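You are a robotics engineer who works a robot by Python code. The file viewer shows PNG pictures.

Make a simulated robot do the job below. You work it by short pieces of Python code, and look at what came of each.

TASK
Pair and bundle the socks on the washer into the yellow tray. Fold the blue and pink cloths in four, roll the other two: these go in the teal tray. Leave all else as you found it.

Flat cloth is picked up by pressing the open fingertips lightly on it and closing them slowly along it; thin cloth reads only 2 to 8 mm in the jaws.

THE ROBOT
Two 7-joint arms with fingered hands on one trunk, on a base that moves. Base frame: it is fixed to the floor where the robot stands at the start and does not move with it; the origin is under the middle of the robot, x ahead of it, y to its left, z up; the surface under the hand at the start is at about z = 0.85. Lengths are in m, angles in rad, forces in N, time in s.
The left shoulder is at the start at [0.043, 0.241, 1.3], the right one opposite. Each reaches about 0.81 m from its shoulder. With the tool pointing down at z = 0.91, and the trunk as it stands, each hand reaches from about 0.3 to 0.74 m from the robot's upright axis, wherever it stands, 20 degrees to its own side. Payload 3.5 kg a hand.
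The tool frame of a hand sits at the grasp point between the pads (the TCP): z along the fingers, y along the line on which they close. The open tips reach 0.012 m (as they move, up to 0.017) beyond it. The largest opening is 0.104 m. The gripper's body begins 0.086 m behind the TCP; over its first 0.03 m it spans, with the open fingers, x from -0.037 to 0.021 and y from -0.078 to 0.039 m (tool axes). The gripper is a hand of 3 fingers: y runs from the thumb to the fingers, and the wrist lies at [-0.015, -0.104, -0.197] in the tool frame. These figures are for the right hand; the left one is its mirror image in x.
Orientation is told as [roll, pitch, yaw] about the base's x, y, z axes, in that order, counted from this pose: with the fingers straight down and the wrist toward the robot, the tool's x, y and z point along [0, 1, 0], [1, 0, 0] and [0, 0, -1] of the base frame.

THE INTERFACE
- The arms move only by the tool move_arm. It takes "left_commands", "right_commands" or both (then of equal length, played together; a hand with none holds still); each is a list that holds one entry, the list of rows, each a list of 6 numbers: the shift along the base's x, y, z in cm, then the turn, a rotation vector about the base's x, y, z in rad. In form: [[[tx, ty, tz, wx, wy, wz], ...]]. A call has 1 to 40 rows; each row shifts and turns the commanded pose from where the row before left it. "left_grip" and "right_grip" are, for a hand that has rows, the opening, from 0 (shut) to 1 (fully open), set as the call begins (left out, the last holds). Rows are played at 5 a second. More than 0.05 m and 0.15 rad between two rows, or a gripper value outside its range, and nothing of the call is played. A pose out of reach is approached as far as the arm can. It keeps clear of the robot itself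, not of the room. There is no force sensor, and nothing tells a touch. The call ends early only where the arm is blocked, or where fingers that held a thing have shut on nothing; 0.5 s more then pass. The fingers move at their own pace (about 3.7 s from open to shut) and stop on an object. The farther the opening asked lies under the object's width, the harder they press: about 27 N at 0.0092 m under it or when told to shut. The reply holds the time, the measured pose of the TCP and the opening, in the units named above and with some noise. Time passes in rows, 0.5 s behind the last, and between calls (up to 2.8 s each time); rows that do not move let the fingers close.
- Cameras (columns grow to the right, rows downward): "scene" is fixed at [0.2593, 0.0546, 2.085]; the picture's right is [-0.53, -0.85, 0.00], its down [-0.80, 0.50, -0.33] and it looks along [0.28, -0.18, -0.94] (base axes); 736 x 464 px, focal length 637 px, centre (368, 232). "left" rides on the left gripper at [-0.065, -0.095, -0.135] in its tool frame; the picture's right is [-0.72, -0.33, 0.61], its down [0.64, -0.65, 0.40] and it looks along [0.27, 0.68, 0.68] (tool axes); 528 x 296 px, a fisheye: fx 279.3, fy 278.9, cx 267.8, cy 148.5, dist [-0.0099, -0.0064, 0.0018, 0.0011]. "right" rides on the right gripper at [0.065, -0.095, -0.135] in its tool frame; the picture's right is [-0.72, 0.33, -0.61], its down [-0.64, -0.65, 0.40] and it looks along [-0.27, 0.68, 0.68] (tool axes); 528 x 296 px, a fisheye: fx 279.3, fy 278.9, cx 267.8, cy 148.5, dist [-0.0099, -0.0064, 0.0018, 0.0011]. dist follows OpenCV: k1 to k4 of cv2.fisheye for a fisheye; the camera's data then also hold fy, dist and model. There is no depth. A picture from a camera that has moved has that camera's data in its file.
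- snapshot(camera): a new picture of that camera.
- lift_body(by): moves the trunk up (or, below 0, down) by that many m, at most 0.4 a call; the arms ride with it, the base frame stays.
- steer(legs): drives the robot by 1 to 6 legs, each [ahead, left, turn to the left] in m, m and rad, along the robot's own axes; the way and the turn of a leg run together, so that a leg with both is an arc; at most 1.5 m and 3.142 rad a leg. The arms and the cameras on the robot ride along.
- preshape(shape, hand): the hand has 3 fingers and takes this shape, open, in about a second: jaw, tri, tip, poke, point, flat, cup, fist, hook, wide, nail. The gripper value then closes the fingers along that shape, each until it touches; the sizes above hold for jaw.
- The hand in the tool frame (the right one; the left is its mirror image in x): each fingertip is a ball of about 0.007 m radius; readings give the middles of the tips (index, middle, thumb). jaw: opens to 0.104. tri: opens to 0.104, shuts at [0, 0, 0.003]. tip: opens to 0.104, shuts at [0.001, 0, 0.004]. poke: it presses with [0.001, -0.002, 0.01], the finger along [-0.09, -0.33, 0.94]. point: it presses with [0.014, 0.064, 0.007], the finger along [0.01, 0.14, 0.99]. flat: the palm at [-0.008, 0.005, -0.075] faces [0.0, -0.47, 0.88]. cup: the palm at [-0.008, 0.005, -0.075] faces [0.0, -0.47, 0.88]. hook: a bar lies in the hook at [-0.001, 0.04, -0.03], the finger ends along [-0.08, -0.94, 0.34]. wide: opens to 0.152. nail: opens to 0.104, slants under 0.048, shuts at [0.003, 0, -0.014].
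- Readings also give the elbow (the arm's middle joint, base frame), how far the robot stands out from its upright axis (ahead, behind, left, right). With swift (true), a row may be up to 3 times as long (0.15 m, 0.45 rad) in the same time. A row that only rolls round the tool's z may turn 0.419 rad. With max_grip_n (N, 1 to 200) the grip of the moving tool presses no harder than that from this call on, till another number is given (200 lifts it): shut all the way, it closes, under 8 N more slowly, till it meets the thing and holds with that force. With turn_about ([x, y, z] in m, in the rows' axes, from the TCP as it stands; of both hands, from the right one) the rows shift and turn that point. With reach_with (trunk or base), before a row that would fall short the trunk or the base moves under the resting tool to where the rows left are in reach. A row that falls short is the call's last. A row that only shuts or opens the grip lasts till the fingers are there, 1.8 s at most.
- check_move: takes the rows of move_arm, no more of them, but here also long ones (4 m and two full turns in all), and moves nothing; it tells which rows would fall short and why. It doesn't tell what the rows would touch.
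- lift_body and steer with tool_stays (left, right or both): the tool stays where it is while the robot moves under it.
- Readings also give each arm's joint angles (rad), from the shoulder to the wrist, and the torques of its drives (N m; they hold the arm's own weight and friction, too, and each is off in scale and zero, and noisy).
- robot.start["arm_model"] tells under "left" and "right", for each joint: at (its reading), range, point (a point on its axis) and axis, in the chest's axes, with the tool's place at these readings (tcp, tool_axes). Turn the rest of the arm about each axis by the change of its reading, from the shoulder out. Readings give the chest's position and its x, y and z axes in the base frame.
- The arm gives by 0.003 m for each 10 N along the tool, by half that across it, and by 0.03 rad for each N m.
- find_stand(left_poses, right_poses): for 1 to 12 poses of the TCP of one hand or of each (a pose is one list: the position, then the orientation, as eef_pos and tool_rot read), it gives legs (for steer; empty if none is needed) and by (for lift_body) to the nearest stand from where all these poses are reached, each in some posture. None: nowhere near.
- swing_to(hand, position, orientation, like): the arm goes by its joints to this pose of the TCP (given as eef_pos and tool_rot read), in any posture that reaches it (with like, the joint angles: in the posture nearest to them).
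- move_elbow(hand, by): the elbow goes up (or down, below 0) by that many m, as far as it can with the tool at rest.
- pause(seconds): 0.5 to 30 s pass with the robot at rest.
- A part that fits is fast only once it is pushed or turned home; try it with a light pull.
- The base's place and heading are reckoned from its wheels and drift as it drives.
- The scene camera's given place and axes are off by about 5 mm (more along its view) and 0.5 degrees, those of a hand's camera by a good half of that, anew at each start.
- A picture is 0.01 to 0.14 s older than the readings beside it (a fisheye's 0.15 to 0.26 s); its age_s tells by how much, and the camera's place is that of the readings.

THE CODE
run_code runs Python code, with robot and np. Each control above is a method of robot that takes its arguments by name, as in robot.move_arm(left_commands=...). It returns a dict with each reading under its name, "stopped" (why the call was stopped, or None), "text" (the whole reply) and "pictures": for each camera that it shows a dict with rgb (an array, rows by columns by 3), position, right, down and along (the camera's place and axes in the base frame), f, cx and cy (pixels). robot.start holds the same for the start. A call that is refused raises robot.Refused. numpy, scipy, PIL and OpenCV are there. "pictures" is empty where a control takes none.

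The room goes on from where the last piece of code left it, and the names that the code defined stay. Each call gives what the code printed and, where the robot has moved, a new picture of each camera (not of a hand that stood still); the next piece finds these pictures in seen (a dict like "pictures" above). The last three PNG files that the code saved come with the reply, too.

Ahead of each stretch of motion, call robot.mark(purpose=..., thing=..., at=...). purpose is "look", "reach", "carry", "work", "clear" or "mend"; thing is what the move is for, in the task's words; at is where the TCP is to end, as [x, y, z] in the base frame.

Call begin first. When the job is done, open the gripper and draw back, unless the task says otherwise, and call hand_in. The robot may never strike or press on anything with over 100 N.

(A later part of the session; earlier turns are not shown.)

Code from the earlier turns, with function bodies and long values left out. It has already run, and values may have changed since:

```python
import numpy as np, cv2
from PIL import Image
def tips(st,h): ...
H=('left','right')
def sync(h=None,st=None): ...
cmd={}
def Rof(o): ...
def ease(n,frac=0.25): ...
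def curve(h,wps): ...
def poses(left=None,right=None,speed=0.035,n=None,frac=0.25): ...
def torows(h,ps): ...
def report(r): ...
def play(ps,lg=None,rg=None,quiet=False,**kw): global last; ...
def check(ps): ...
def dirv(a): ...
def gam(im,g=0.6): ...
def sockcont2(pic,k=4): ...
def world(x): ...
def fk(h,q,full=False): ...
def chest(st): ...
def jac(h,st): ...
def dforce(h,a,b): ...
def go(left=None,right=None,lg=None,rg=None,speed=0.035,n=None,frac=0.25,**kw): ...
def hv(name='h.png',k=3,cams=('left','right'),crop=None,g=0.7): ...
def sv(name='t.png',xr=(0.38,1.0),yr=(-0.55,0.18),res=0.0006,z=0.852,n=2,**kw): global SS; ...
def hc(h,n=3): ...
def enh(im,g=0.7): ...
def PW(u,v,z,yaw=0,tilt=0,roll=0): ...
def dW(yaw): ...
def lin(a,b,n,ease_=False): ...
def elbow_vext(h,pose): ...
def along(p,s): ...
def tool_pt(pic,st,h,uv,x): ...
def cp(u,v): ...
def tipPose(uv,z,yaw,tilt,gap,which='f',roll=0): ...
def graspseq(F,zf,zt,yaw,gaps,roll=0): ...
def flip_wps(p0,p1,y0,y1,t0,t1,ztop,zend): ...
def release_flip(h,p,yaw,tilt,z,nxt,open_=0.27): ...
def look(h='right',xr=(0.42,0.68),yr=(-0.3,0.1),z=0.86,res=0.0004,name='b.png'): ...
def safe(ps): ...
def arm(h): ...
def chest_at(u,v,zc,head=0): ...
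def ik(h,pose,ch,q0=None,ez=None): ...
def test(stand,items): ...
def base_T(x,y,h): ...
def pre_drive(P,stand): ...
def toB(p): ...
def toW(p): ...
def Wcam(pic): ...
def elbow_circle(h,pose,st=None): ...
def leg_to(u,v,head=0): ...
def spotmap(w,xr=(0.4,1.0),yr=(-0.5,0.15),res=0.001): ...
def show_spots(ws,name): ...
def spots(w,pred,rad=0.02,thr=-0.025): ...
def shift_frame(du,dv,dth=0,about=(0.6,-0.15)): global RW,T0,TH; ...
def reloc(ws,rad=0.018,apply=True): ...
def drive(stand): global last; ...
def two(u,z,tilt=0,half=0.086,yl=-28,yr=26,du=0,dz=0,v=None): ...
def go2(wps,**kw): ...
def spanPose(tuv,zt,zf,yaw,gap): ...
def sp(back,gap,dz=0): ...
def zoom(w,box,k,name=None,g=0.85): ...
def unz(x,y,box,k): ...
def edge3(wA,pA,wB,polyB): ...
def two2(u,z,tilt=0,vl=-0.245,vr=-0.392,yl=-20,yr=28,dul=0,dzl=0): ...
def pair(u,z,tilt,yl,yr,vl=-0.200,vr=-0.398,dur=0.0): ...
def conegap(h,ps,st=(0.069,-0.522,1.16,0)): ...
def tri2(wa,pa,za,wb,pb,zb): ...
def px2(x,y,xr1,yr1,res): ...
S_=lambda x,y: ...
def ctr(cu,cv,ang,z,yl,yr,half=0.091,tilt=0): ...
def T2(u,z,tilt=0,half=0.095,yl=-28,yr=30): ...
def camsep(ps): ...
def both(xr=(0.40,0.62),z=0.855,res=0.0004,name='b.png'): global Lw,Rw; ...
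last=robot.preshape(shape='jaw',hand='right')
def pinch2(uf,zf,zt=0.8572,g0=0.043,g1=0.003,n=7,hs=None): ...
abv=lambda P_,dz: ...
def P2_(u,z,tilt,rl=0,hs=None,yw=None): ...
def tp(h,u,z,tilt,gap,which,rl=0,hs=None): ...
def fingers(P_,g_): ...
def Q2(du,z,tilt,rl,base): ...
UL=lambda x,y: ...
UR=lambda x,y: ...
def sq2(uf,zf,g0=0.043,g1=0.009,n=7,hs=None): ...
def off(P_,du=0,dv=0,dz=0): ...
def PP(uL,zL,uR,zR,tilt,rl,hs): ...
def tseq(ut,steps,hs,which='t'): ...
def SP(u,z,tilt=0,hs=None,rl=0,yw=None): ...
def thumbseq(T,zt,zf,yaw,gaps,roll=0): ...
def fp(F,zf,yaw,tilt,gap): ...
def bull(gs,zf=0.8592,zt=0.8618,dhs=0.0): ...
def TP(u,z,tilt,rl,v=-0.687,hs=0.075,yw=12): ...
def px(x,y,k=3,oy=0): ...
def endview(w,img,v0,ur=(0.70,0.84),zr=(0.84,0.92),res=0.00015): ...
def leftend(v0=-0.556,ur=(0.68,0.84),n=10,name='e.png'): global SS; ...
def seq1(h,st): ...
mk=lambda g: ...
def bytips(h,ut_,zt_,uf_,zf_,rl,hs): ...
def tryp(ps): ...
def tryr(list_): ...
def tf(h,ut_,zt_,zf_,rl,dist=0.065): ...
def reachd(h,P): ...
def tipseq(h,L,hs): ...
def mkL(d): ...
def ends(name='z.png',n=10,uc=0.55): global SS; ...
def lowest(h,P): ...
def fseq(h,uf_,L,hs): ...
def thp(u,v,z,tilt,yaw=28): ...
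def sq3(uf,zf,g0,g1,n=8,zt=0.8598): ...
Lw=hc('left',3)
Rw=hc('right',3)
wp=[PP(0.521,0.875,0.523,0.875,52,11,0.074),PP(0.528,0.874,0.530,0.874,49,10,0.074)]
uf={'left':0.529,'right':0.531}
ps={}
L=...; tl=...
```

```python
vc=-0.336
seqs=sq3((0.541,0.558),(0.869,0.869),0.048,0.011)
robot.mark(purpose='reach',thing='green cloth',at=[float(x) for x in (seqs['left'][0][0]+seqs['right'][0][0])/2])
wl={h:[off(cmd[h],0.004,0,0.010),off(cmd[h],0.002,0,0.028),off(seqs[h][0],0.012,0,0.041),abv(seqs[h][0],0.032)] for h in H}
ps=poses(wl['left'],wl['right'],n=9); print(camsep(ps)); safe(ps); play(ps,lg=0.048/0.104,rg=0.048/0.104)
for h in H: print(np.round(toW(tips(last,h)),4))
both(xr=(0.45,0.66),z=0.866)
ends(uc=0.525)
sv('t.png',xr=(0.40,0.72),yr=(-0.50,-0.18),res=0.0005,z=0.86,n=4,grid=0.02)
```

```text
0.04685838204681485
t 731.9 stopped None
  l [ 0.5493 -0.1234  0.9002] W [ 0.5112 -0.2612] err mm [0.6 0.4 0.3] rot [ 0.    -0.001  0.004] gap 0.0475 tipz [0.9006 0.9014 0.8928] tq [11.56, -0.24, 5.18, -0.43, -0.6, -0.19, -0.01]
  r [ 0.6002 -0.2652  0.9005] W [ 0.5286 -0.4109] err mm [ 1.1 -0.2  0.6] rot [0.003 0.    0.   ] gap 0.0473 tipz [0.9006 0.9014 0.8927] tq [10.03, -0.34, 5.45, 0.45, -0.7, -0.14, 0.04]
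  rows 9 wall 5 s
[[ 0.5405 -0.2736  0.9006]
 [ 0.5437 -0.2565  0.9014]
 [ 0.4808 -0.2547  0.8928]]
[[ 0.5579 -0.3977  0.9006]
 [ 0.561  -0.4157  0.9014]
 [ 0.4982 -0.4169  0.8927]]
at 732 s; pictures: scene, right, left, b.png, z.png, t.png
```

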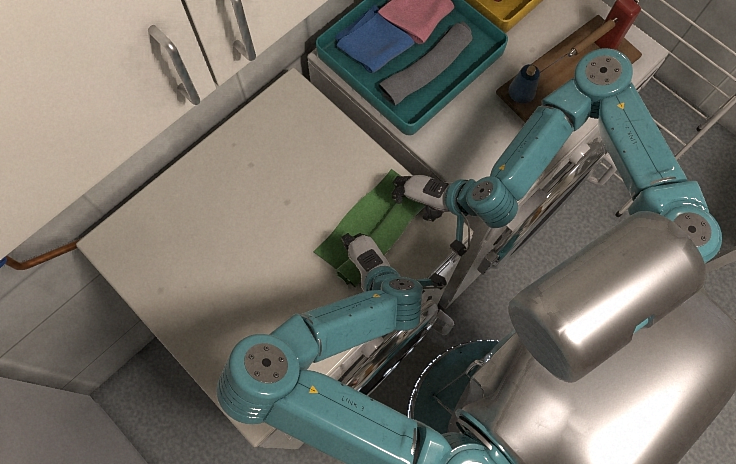

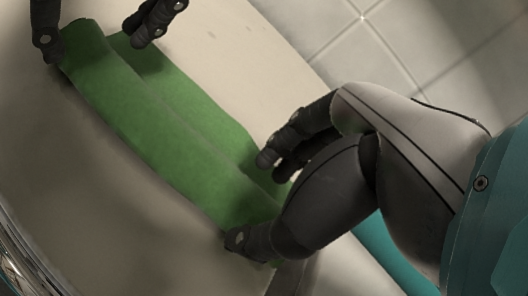

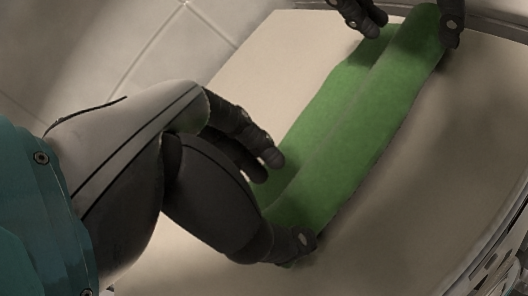

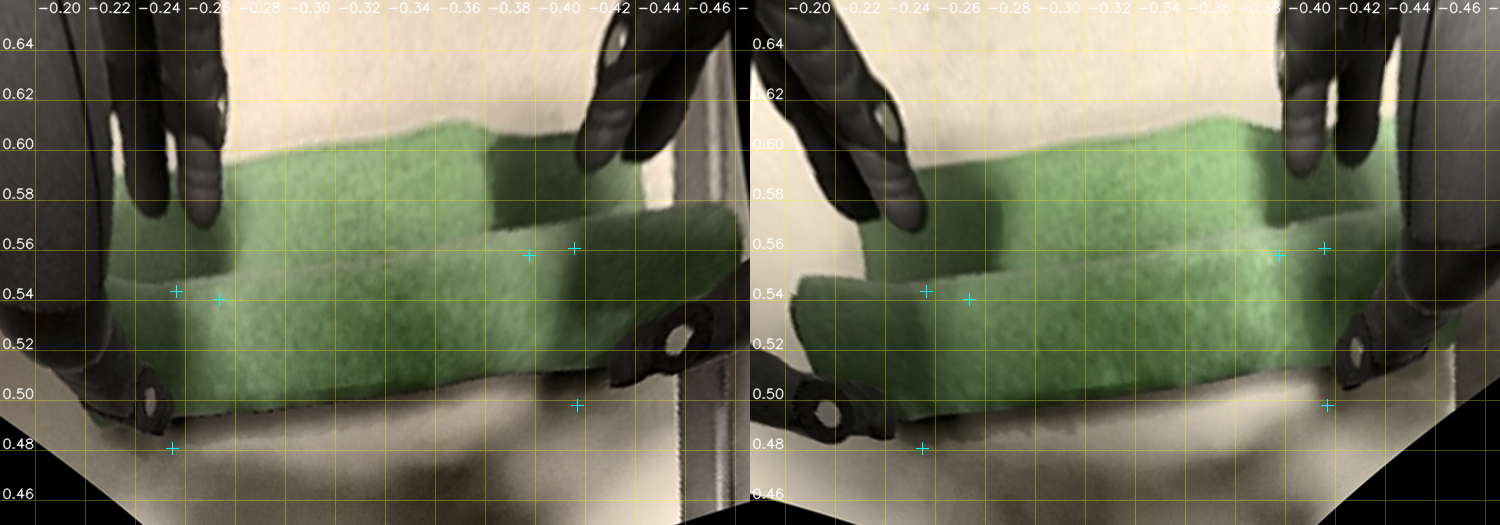

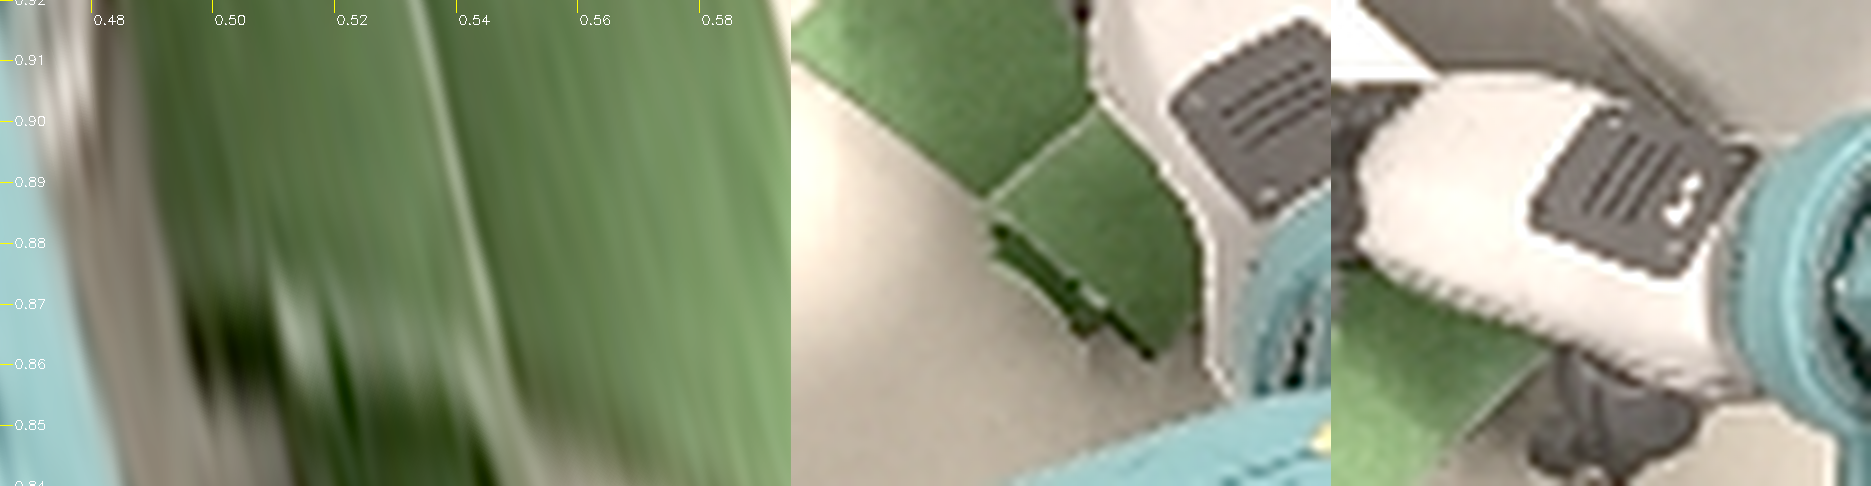

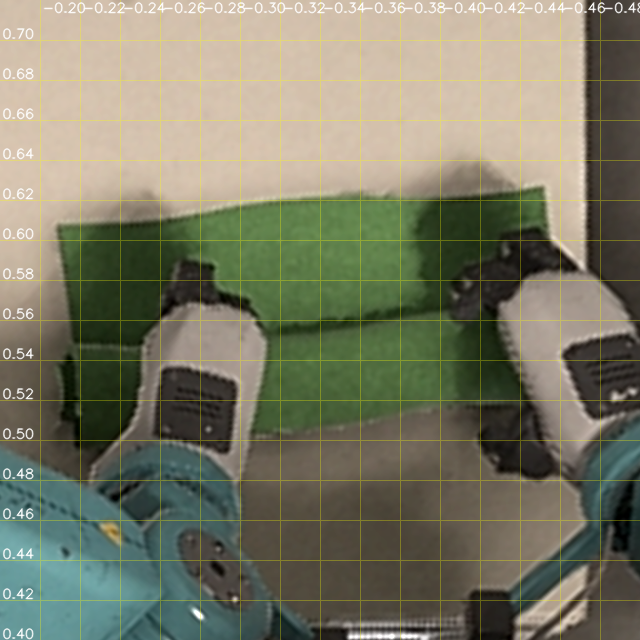

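```python
seqs=sq3((0.537,0.556),(0.869,0.869),0.048,0.011)
ps={h:lin(cmd[h],seqs[h][0],4,True) for h in H}; safe(ps); play(ps,quiet=True)
for h in H: print(np.round(toW(tips(last,h)),4))
ps={h:seqs[h][1:] for h in H}; print(camsep(ps))
robot.mark(purpose='work',thing='green cloth',at=[float(x) for x in (ps['left'][-1][0]+ps['right'][-1][0])/2])
safe(ps); play(ps,lg=0,rg=0,max_grip_n=10)
print(last['left_fingertips'],last['right_fingertips'])
d=[last[h+'_fingertips'][0][1]-last[h+'_fingertips'][2][1] for h in H]
if min(d)>0.016:
    vc=-0.333
    wp=[PP(0.526,0.881,0.542,0.881,0,4,0.072),PP(0.528,0.889,0.535,0.889,25,9,0.074),PP(0.531,0.889,0.532,0.889,52,12,0.075)]
    ps=poses([w[0] for w in wp],[w[1] for w in wp],n=12); print(camsep(ps)); safe(ps); play(ps)
    print(last['left_fingertips'],last['right_fingertips'])
Lw=hc('left',3); Rw=hc('right',3)
Image.fromarray(np.vstack([cv2.resize(enh(w['rgb']),None,fx=2,fy=2) for w in (Lw,Rw)])).save('h.png')
ends(uc=0.53)
sv('t.png',xr=(0.40,0.72),yr=(-0.50,-0.18),res=0.0005,z=0.86,n=4,grid=0.02)
```

```text
[[ 0.5378 -0.275   0.8715]
 [ 0.5398 -0.2573  0.8718]
 [ 0.477  -0.2556  0.8628]]
[[ 0.5552 -0.3979  0.8684]
 [ 0.5583 -0.4159  0.8692]
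 [ 0.4955 -0.4171  0.8605]]
0.07102315564550297
t 735.3 stopped None
  l [ 0.5632 -0.1244  0.8697] W [ 0.5245 -0.2654] err mm [ 0.1 -0.   1.8] rot [-0.003 -0.001 -0.002] gap 0.0064 tipz [0.8688 0.8687 0.86  ] tq [9.81, 0.54, 3.65, 0.52, -0.07, -0.34, -0.01]
  r [ 0.6144 -0.257   0.8702] W [ 0.5443 -0.4061] err mm [0.8 0.8 2.3] rot [-0.002 -0.001  0.001] gap 0.0034 tipz [0.8686 0.8672 0.8604] tq [8.33, 1.38, 3.4, 1.27, 0.11, -0.25, -0.06]
  rows 7 wall 12 s
[[-0.006, 0.0112, 0.0052], [0.0113, 0.0091, 0.0044], [-0.0009, -0.0167, 0.0041]] [[0.007, 0.008, 0.0047], [-0.0113, 0.0077, 0.0061], [0.001, -0.0184, 0.0036]]
0.05716085480610524
t 738.1 stopped None
  l [ 0.5677 -0.1173  0.8895] W [ 0.5305 -0.2595] err mm [-0.2 -1.6  0.5] rot [-0.005  0.003  0.001] gap 0.0 tipz [0.8851 0.8821 0.8991] tq [15.0, 1.02, 4.51, -1.9, -0.45, -1.12, -0.28]
  r [ 0.6026 -0.2605  0.8899] W [ 0.532  -0.4069] err mm [-0.3  1.1  0.9] rot [ 0.003 -0.005 -0.001] gap 0.0004 tipz [0.8851 0.882  0.9019] tq [14.26, 1.83, 4.6, -0.91, -0.35, -1.12, -0.26]
  rows 12 wall 20 s
[[-0.0059, 0.0038, 0.0036], [0.0101, 0.0048, 0.0038], [-0.0012, -0.0151, 0.0041]] [[0.0065, 0.0043, 0.0037], [-0.0106, 0.0057, 0.0034], [0.0011, -0.0177, 0.0033]]
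at 738 s; pictures: scene, right, left, h.png, z.png, t.png
```

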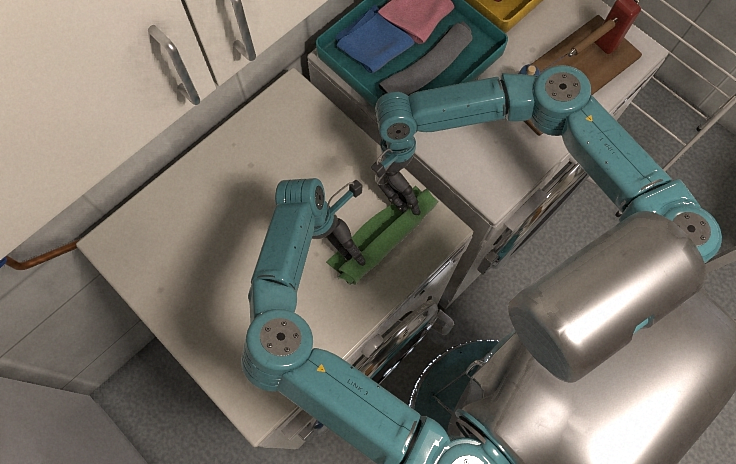

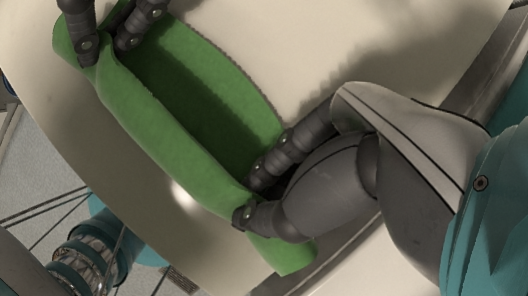

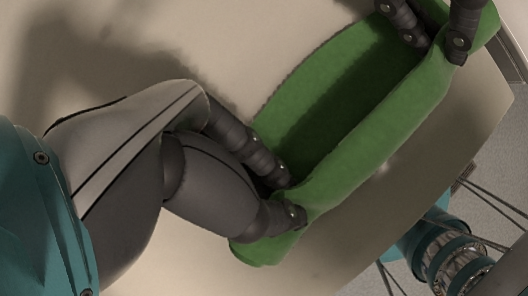

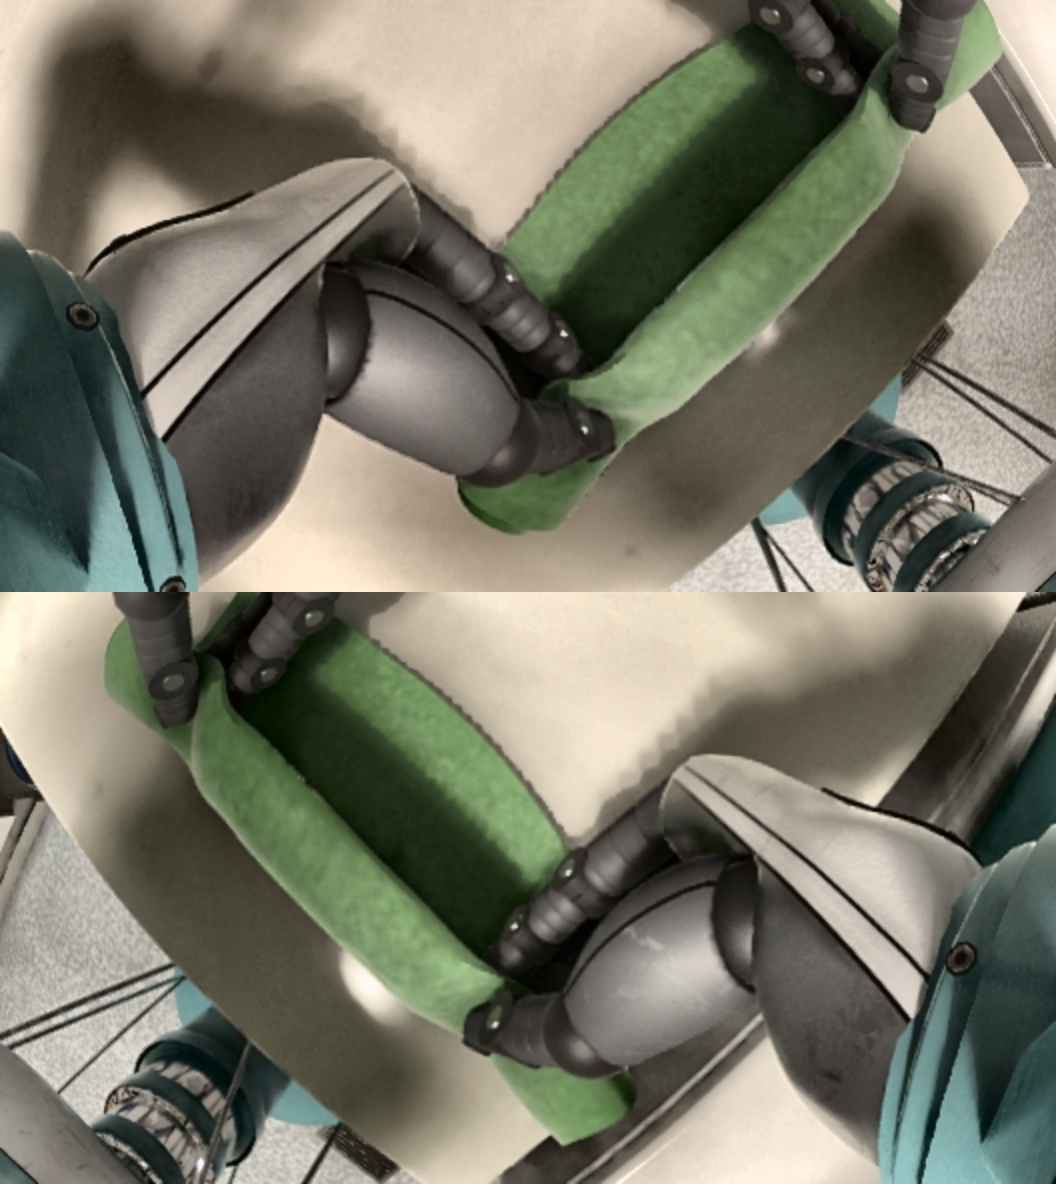

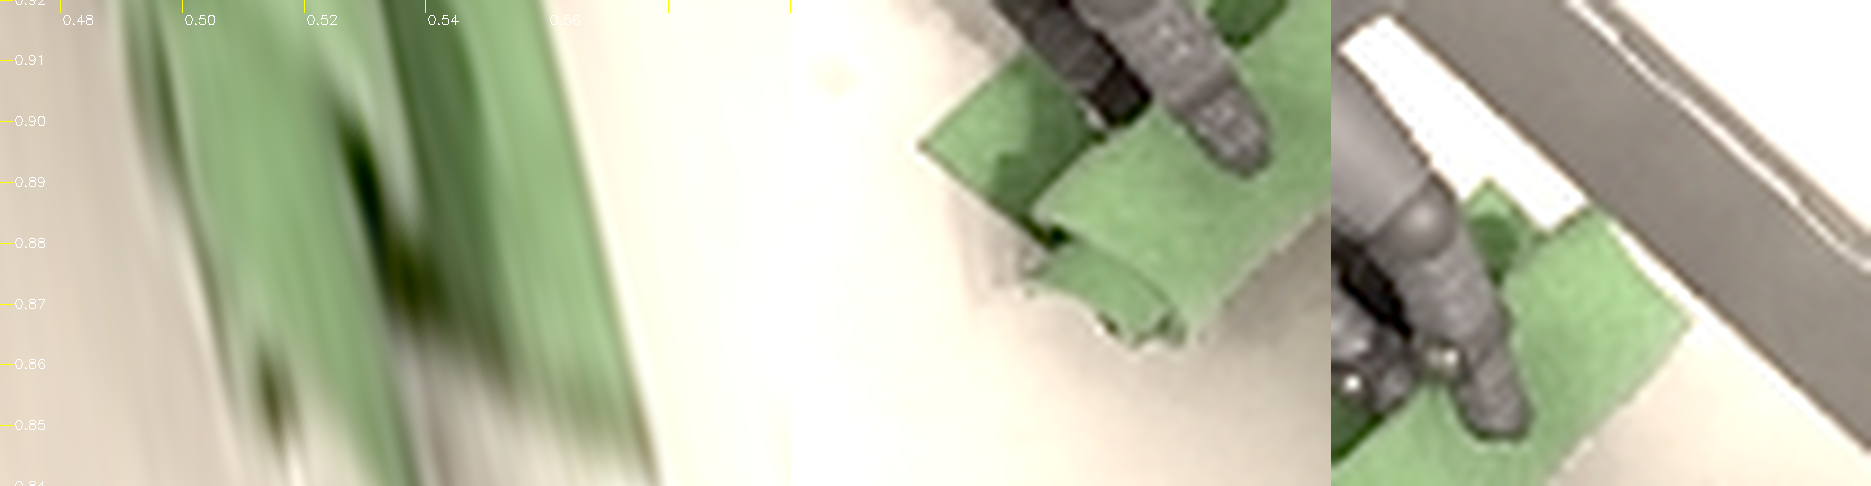

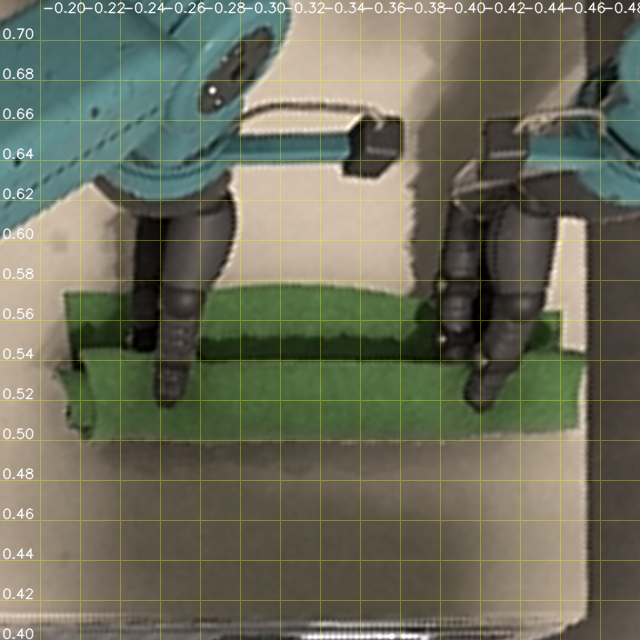

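```python
wp=[PP(0.534,0.886,0.535,0.886,52,12,0.074),PP(0.542,0.882,0.542,0.882,51,11,0.073),PP(0.550,0.876,0.549,0.876,49,10,0.073)]
ps=poses([w[0] for w in wp],[w[1] for w in wp],n=5); print(camsep(ps)); safe(ps); play(ps,quiet=True)
for h in H: print(np.round(toW(tips(last,h)),4))
ends(uc=0.54)
sv('t.png',xr=(0.44,0.68),yr=(-0.50,-0.18),res=0.0005,z=0.86,n=4,grid=0.02)
Lw=hc('left',3); Rw=hc('right',3)
Image.fromarray(np.vstack([cv2.resize(enh(w['rgb']),None,fx=2,fy=2) for w in (Lw,Rw)])).save('h.png')
```

```text
0.047295074872524455
[[ 0.5494 -0.2656  0.8707]
 [ 0.5505 -0.251   0.8685]
 [ 0.5367 -0.2595  0.8847]]
[[ 0.5478 -0.4     0.8715]
 [ 0.5481 -0.4157  0.87  ]
 [ 0.5348 -0.4064  0.8879]]
at 740 s; pictures: scene, right, left, z.png, t.png, h.png
```

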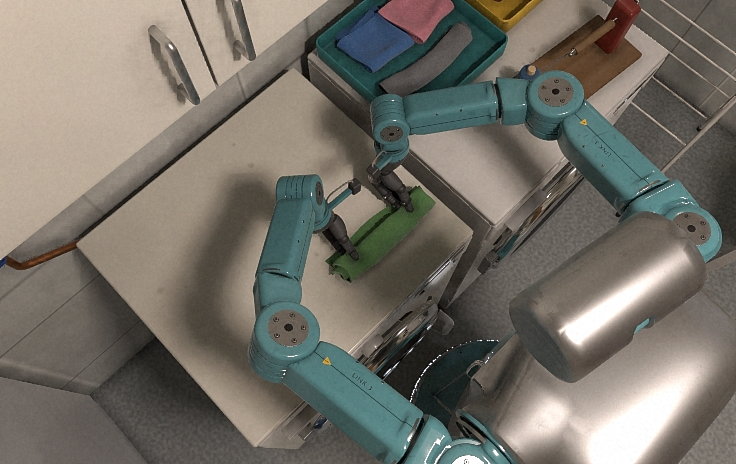

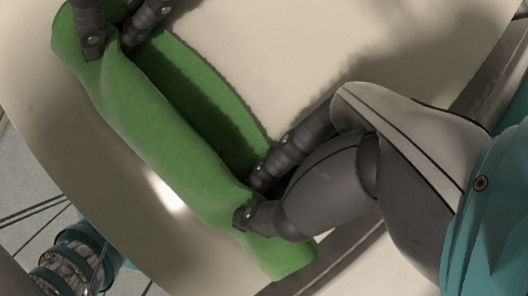

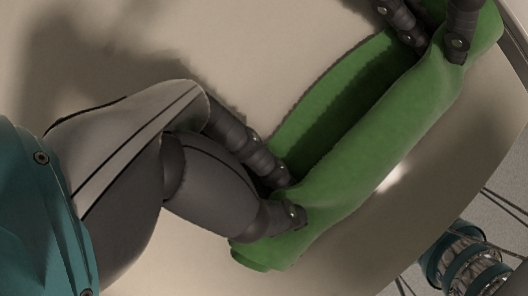

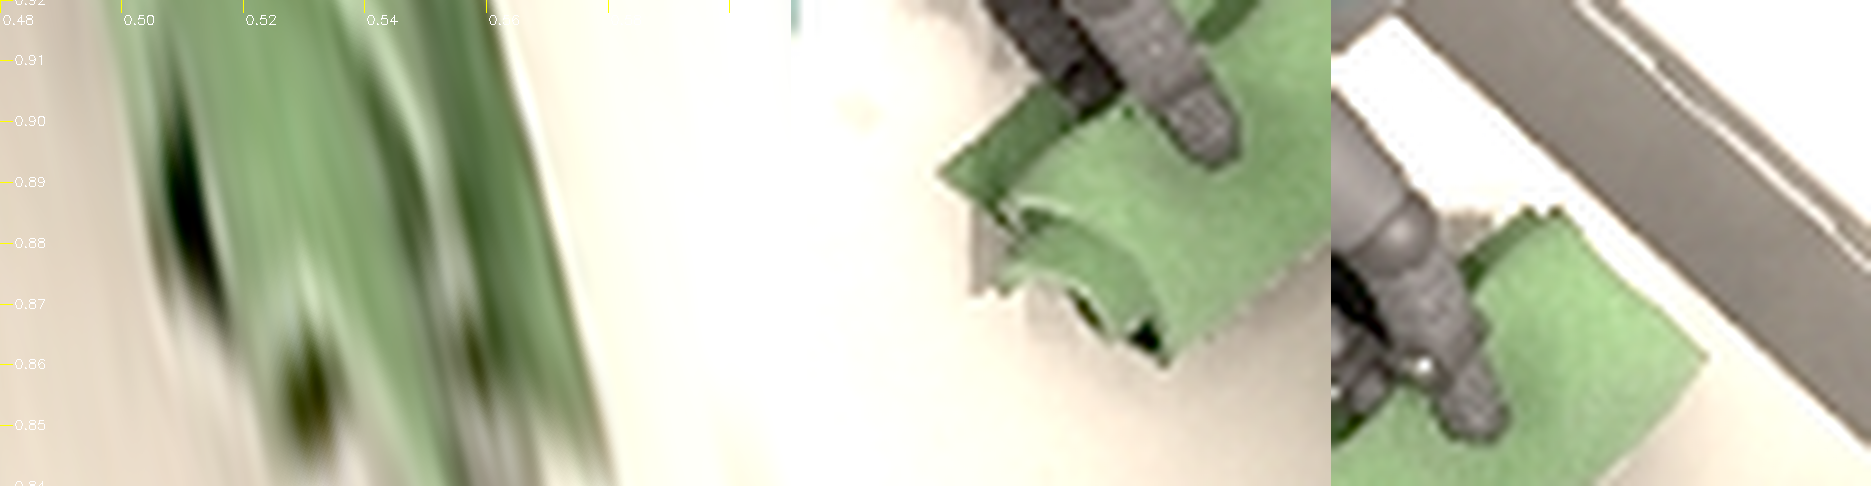

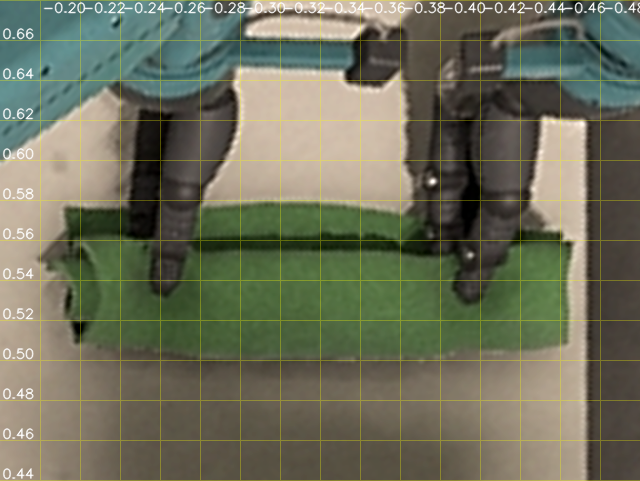

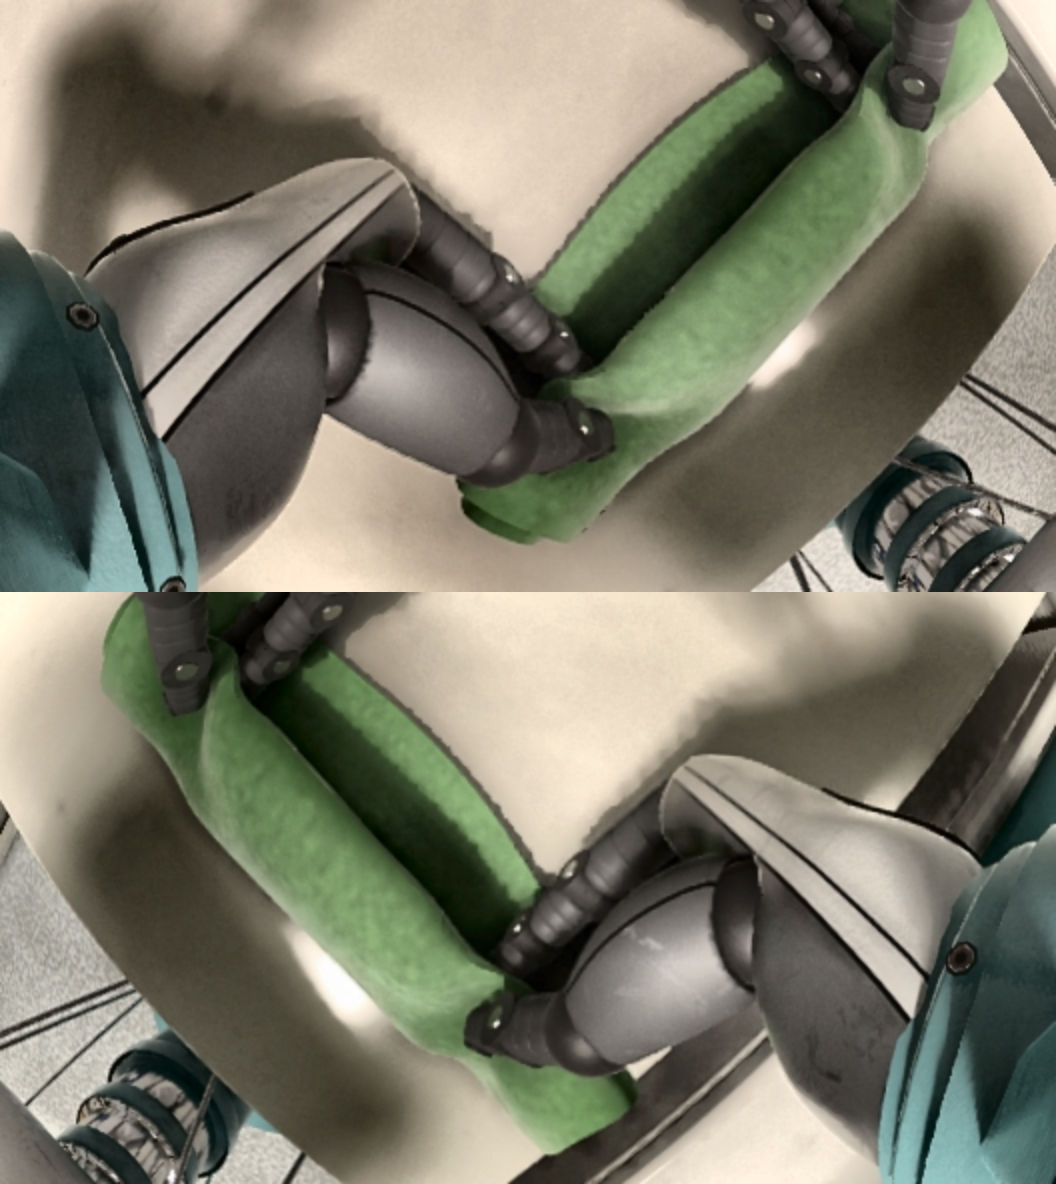

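```python
uf={'left':0.550,'right':0.548}
L=[(0.001,0.870,46,0.008,9),(0.004,0.869,43,0.011,8),(0.008,0.868,41,0.016,7),(0.012,0.867,39,0.021,6)]
ps={h:fseq(h,uf[h],L,0.073) for h in H}; print(camsep(ps))
play(safe(ps),lg=0.022/0.104,rg=0.022/0.104,max_grip_n=20,quiet=True)
for h in H: print(np.round(toW(tips(last,h)),4))
ps={}
for h in H:
    k=1.0 if h=='left' else 0.8
    L=[]
    for du_,zt_,zf_,rl_ in [(0.004,0.886,0.867,5),(0.010,0.883,0.866,4),(0.017,0.881,0.866,3),(0.024,0.8795,0.866,2),(0.031,0.8785,0.866,1),(0.036,0.878,0.866,0)]:
        ut_=uf[h]-0.016+du_*k
        L.append((ut_,zt_,ut_+np.sqrt(0.036**2-(zt_-zf_)**2)*np.cos(np.radians(12)),zf_,rl_))
    ps[h],g_,tl=tipseq(h,L,0.073)
print(tl,camsep(ps))
play(safe(ps))
for h in H: print(np.round(toW(tips(last,h)),4))
both(xr=(0.48,0.66),z=0.866)
Image.fromarray(np.vstack([cv2.resize(enh(w['rgb']),None,fx=2,fy=2) for w in (Lw,Rw)])).save('h.png')
sv('t.png',xr=(0.44,0.68),yr=(-0.50,-0.18),res=0.0005,z=0.86,n=4,grid=0.02)
```

```text
0.04643417516158482
[[ 0.5615 -0.266   0.8658]
 [ 0.5641 -0.2486  0.8649]
 [ 0.5393 -0.2543  0.8879]]
[[ 0.5602 -0.4001  0.8674]
 [ 0.5622 -0.417   0.8665]
 [ 0.5336 -0.412   0.8906]]
[np.float64(31.9), np.float64(28.2), np.float64(24.6), np.float64(22.0), np.float64(20.3), np.float64(19.5)] 0.04489709159435421
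t 742.5 stopped None
  l [ 0.6233 -0.1012  0.8756] W [ 0.5883 -0.2564] err mm [0.4 0.4 0.3] rot [ 0.002 -0.001 -0.004] gap 0.021 tipz [0.8662 0.8655 0.8796] tq [14.71, 0.56, 5.95, -1.7, -0.23, 0.12, 0.02]
  r [ 0.6489 -0.2526  0.8762] W [ 0.5789 -0.4097] err mm [ 0.4 -0.3  0.9] rot [-0.003 -0.001  0.001] gap 0.0225 tipz [0.8663 0.8667 0.8794] tq [13.21, -0.03, 5.86, -0.58, -0.22, 0.01, -0.01]
  rows 6 wall 7 s
[[ 0.6028 -0.2654  0.8662]
 [ 0.6062 -0.2484  0.8655]
 [ 0.57   -0.2528  0.8796]]
[[ 0.593  -0.4008  0.8663]
 [ 0.596  -0.4176  0.8667]
 [ 0.5606 -0.4138  0.8794]]
at 743 s; pictures: scene, right, left, b.png, h.png, t.png
```

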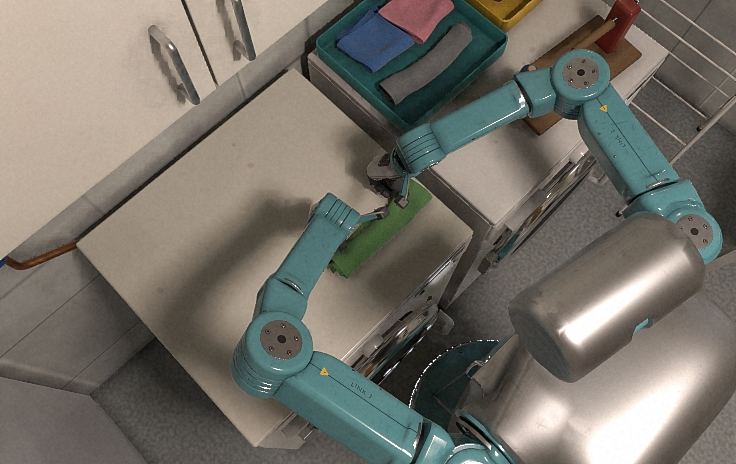

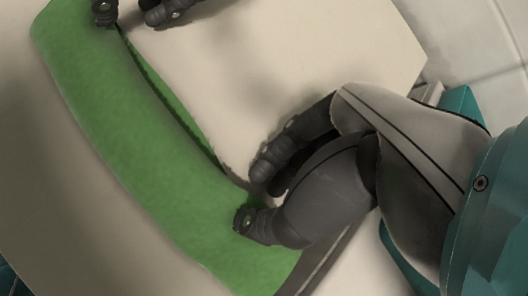

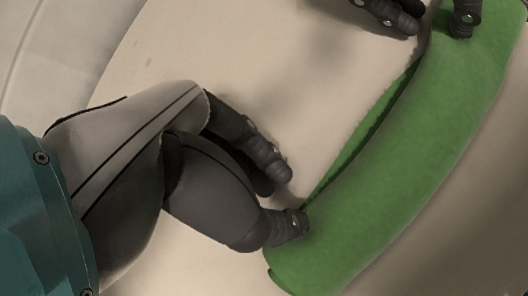

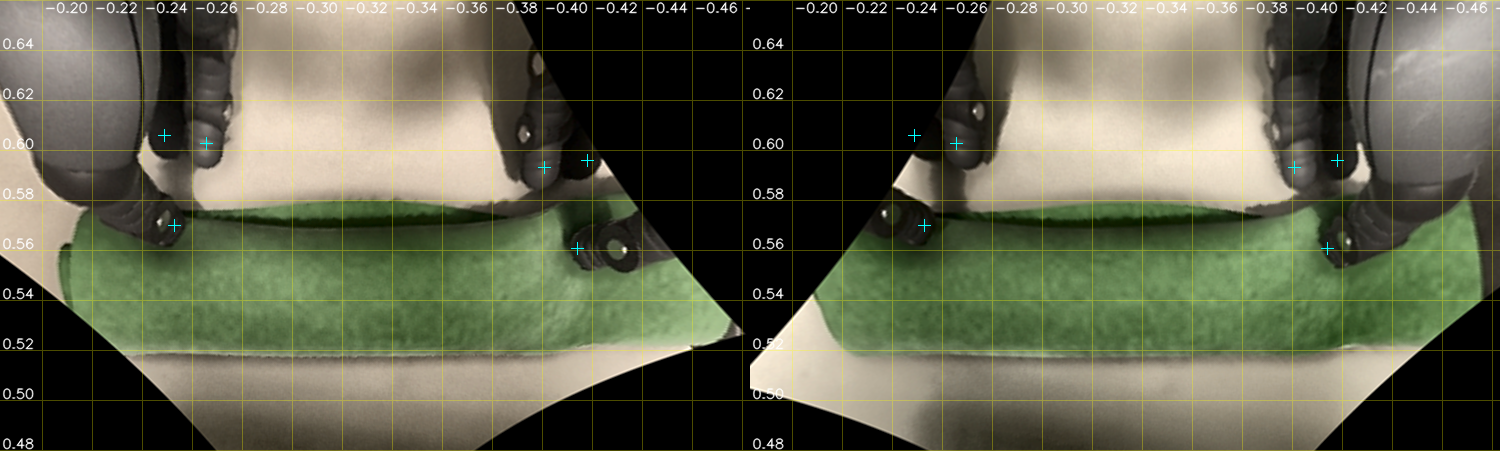

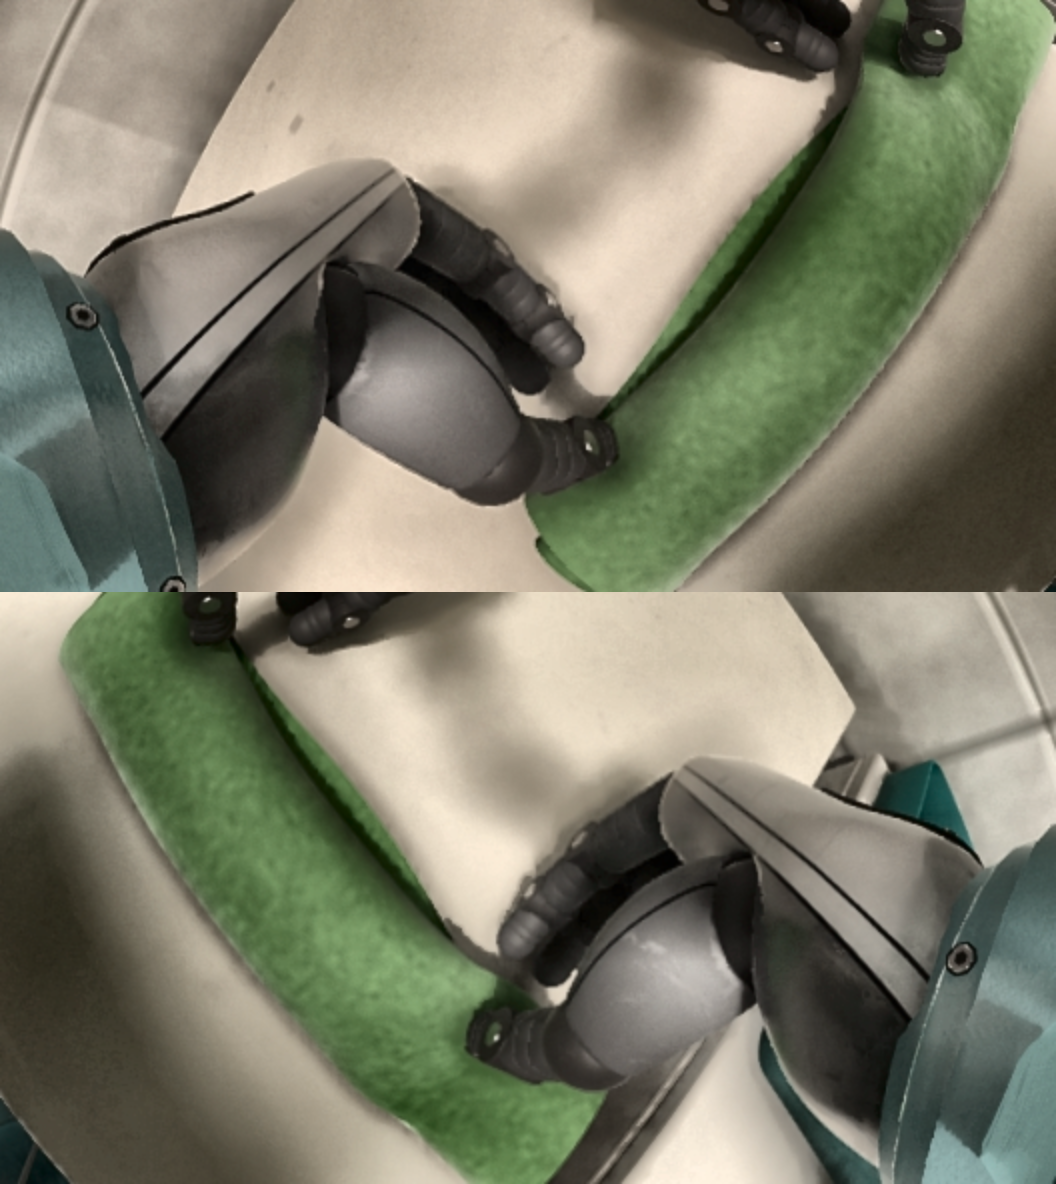

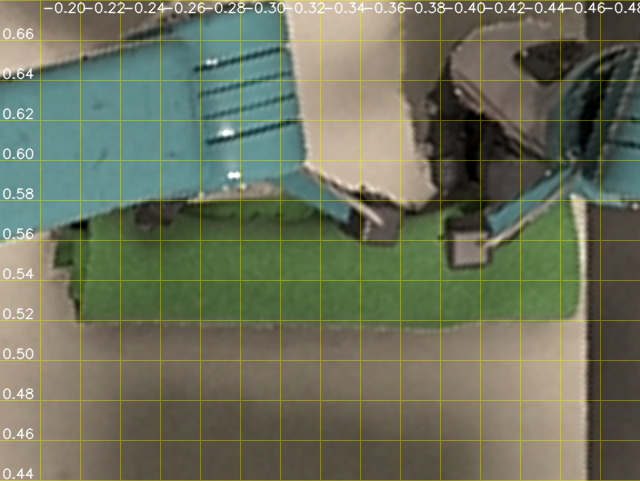

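```python
vc=-0.338; G=0.067; hs=0.064
uf={'left':0.547,'right':0.561}
f0={h:toW(tips(last,h))[:2,0].mean() for h in H}
ps={}
for h in H:
    a,b=f0[h],uf[h]
    L=[(a+0.003,0.873,17,0.026,0),(a+0.004,0.884,12,0.032,1),(a+0.002,0.894,7,0.037,2),(a-0.004,0.899,3,0.043,3),(a+(b-a)*0.35,0.901,0,0.048,4),(a+(b-a)*0.62,0.901,-2,0.054,4),(a+(b-a)*0.86,0.899,-3,0.059,4),(b,0.894,-4,0.064,4),(b,0.887,-5,G,4),(b+0.001,0.881,-5,G,4)]
    hss=np.linspace(0.078 if h=='left' else 0.071,hs,len(L))
    ps[h]=[tp(h,u,z,t,g,'f',r,hs=k) for (u,z,t,g,r),k in zip(L,hss)]
print(camsep(ps),np.round(torows('left',ps['left'])[0],2),np.round(torows('right',ps['right'])[0],2))
robot.mark(purpose='reach',thing='green cloth (rolled)',at=[float(x) for x in (ps['left'][-1][0]+ps['right'][-1][0])/2])
play(safe(ps),lg=G/0.104,rg=G/0.104)
for h in H: print(np.round(toW(tips(last,h)),4))
both(xr=(0.46,0.64),z=0.866)
ends(uc=0.55)
sv('t.png',xr=(0.44,0.68),yr=(-0.50,-0.18),res=0.0005,z=0.86,n=4,grid=0.02)
```

```text
0.051708823978211825 [ 0.19  0.09  0.69  0.   -0.04 -0.  ] [ 0.2  -0.31  0.69  0.02 -0.04 -0.  ]
t 745.1 stopped None
  l [ 0.5471 -0.1282  0.8812] W [ 0.5079 -0.2654] err mm [-0.3 -0.2  0.3] rot [-0.     0.003  0.002] gap 0.0665 tipz [0.8811 0.8801 0.8751] tq [11.37, -0.11, 5.44, 0.08, -0.52, -0.21, 0.02]
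  r [ 0.5943 -0.2665  0.8811] W [ 0.5225 -0.4108] err mm [ 0.3 -0.1  0.2] rot [-0.001 -0.002  0.002] gap 0.0676 tipz [0.8806 0.88   0.8739] tq [10.35, 0.55, 5.65, 0.58, -0.47, -0.1, -0.01]
  rows 10 wall 8 s
[[ 0.5463 -0.2796  0.8811]
 [ 0.5504 -0.2635  0.8801]
 [ 0.4682 -0.2573  0.8751]]
[[ 0.5603 -0.3969  0.8806]
 [ 0.5648 -0.4122  0.88  ]
 [ 0.4818 -0.4185  0.8739]]
at 745 s; pictures: scene, right, left, b.png, z.png, t.png
```

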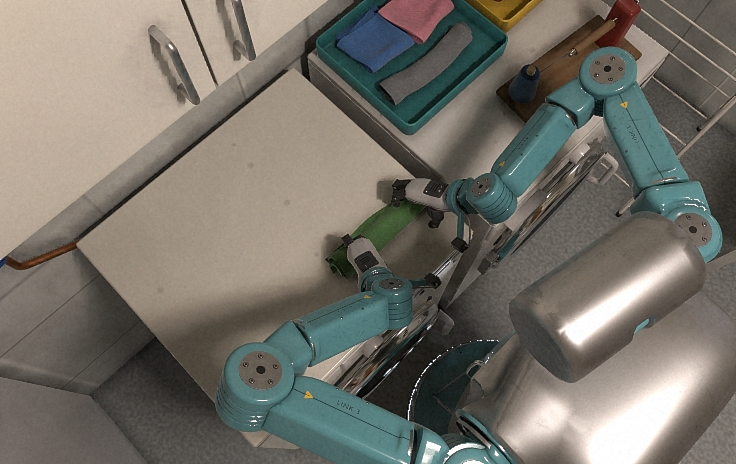

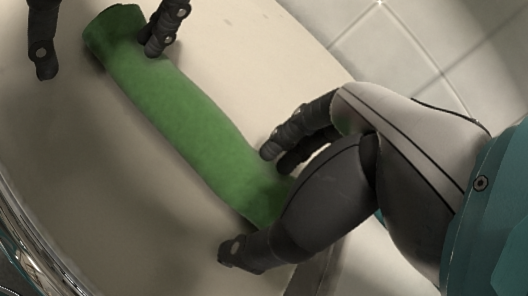

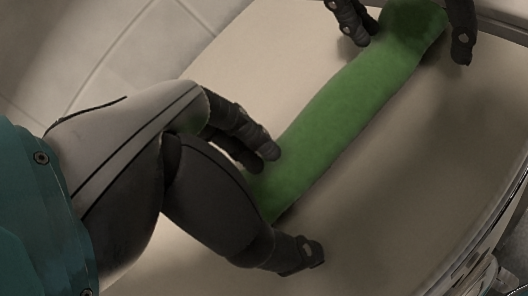

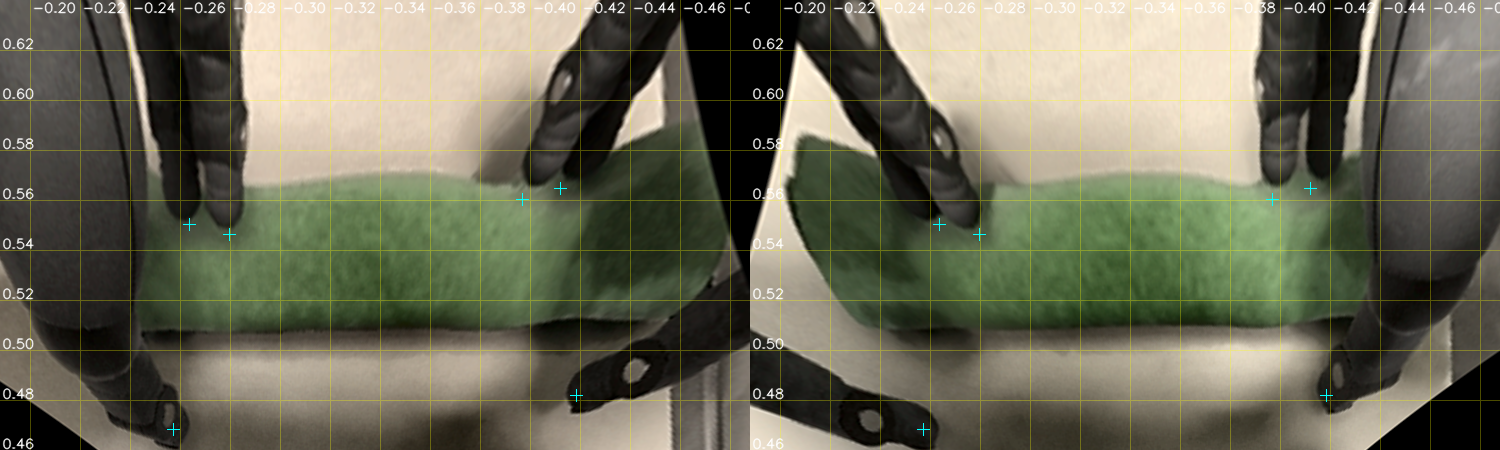

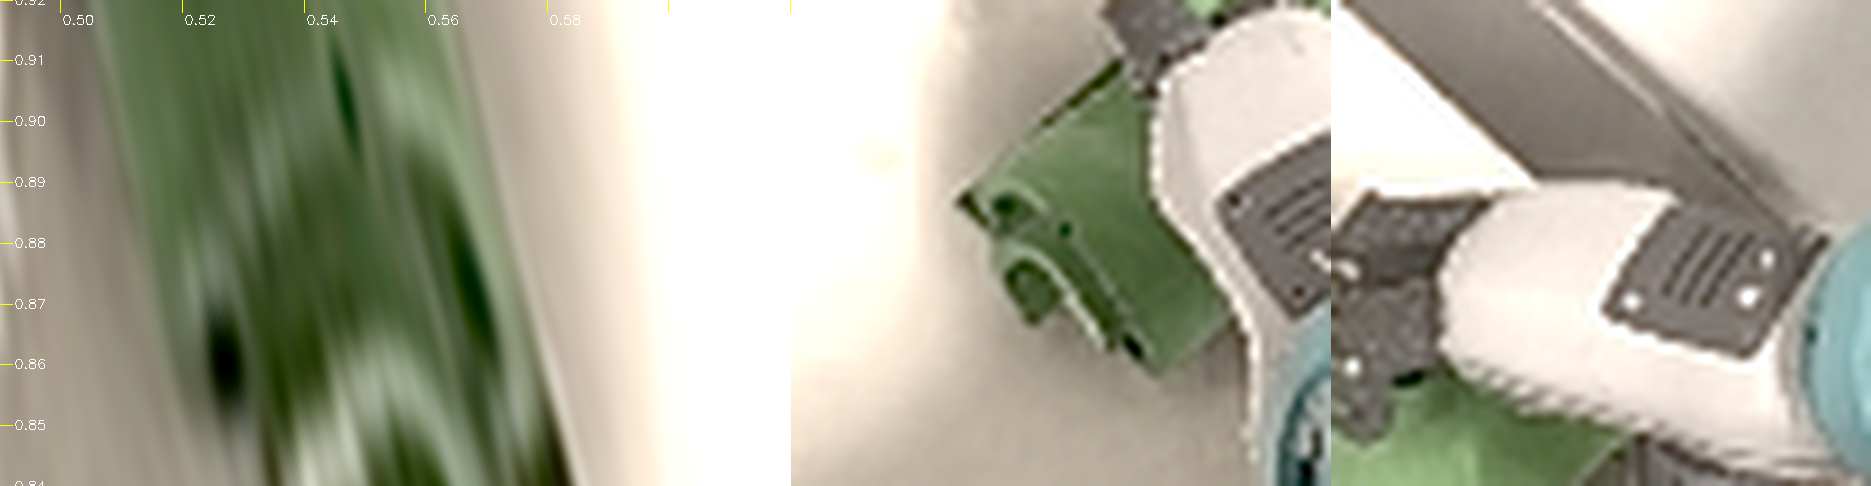

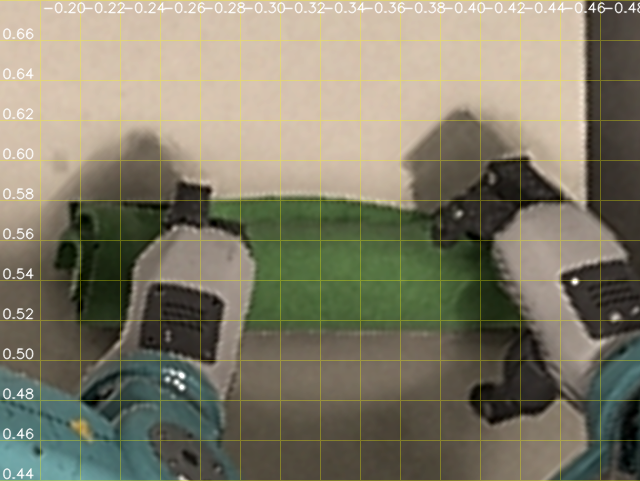

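```python
Ls={'left':[(0.551,0.8785,-4),(0.557,0.877,-4),(0.565,0.8765,-4),(0.574,0.8765,-4),(0.583,0.8765,-4),(0.592,0.876,-4),(0.599,0.8745,-3),(0.605,0.871,-2),(0.608,0.868,0)],
    'right':[(0.563,0.878,-4),(0.565,0.876,-4),(0.570,0.8755,-4),(0.576,0.875,-4),(0.582,0.875,-4),(0.588,0.8745,-4),(0.594,0.873,-3),(0.599,0.870,-2),(0.602,0.8675,0)]}
ps={h:[tp(h,u,z,t,G,'f',4,hs=hs) for u,z,t in Ls[h]] for h in H}
robot.mark(purpose='work',thing='green cloth',at=[float(x) for x in (ps['left'][-1][0]+ps['right'][-1][0])/2])
play(safe(ps))
for h in H: print(np.round(toW(tips(last,h)),4))
both(xr=(0.48,0.66),z=0.866)
ends(uc=0.57)
sv('t.png',xr=(0.44,0.68),yr=(-0.50,-0.18),res=0.0005,z=0.86,n=4,grid=0.02)
```

```text
t 747.3 stopped None
  l [ 0.6066 -0.1146  0.8743] W [ 0.569  -0.2657] err mm [ 0.6 -0.2  2.8] rot [-0.002 -0.007 -0.   ] gap 0.0671 tipz [0.8696 0.8714 0.8706] tq [10.34, 0.17, 4.0, -0.72, -0.2, -0.19, 0.08]
  r [ 0.6331 -0.2573  0.8721] W [ 0.5624 -0.4107] err mm [-0.  -0.   1.1] rot [ 0.    -0.005  0.002] gap 0.0678 tipz [0.8683 0.8676 0.8684] tq [11.05, -0.23, 5.96, -0.04, -0.58, 0.04, 0.02]
  rows 9 wall 11 s
[[ 0.6065 -0.2801  0.8696]
 [ 0.6087 -0.2636  0.8714]
 [ 0.527  -0.2572  0.8706]]
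[[ 0.6    -0.3968  0.8683]
 [ 0.6045 -0.4121  0.8676]
 [ 0.5212 -0.4184  0.8684]]
at 747 s; pictures: scene, right, left, b.png, z.png, t.png
```

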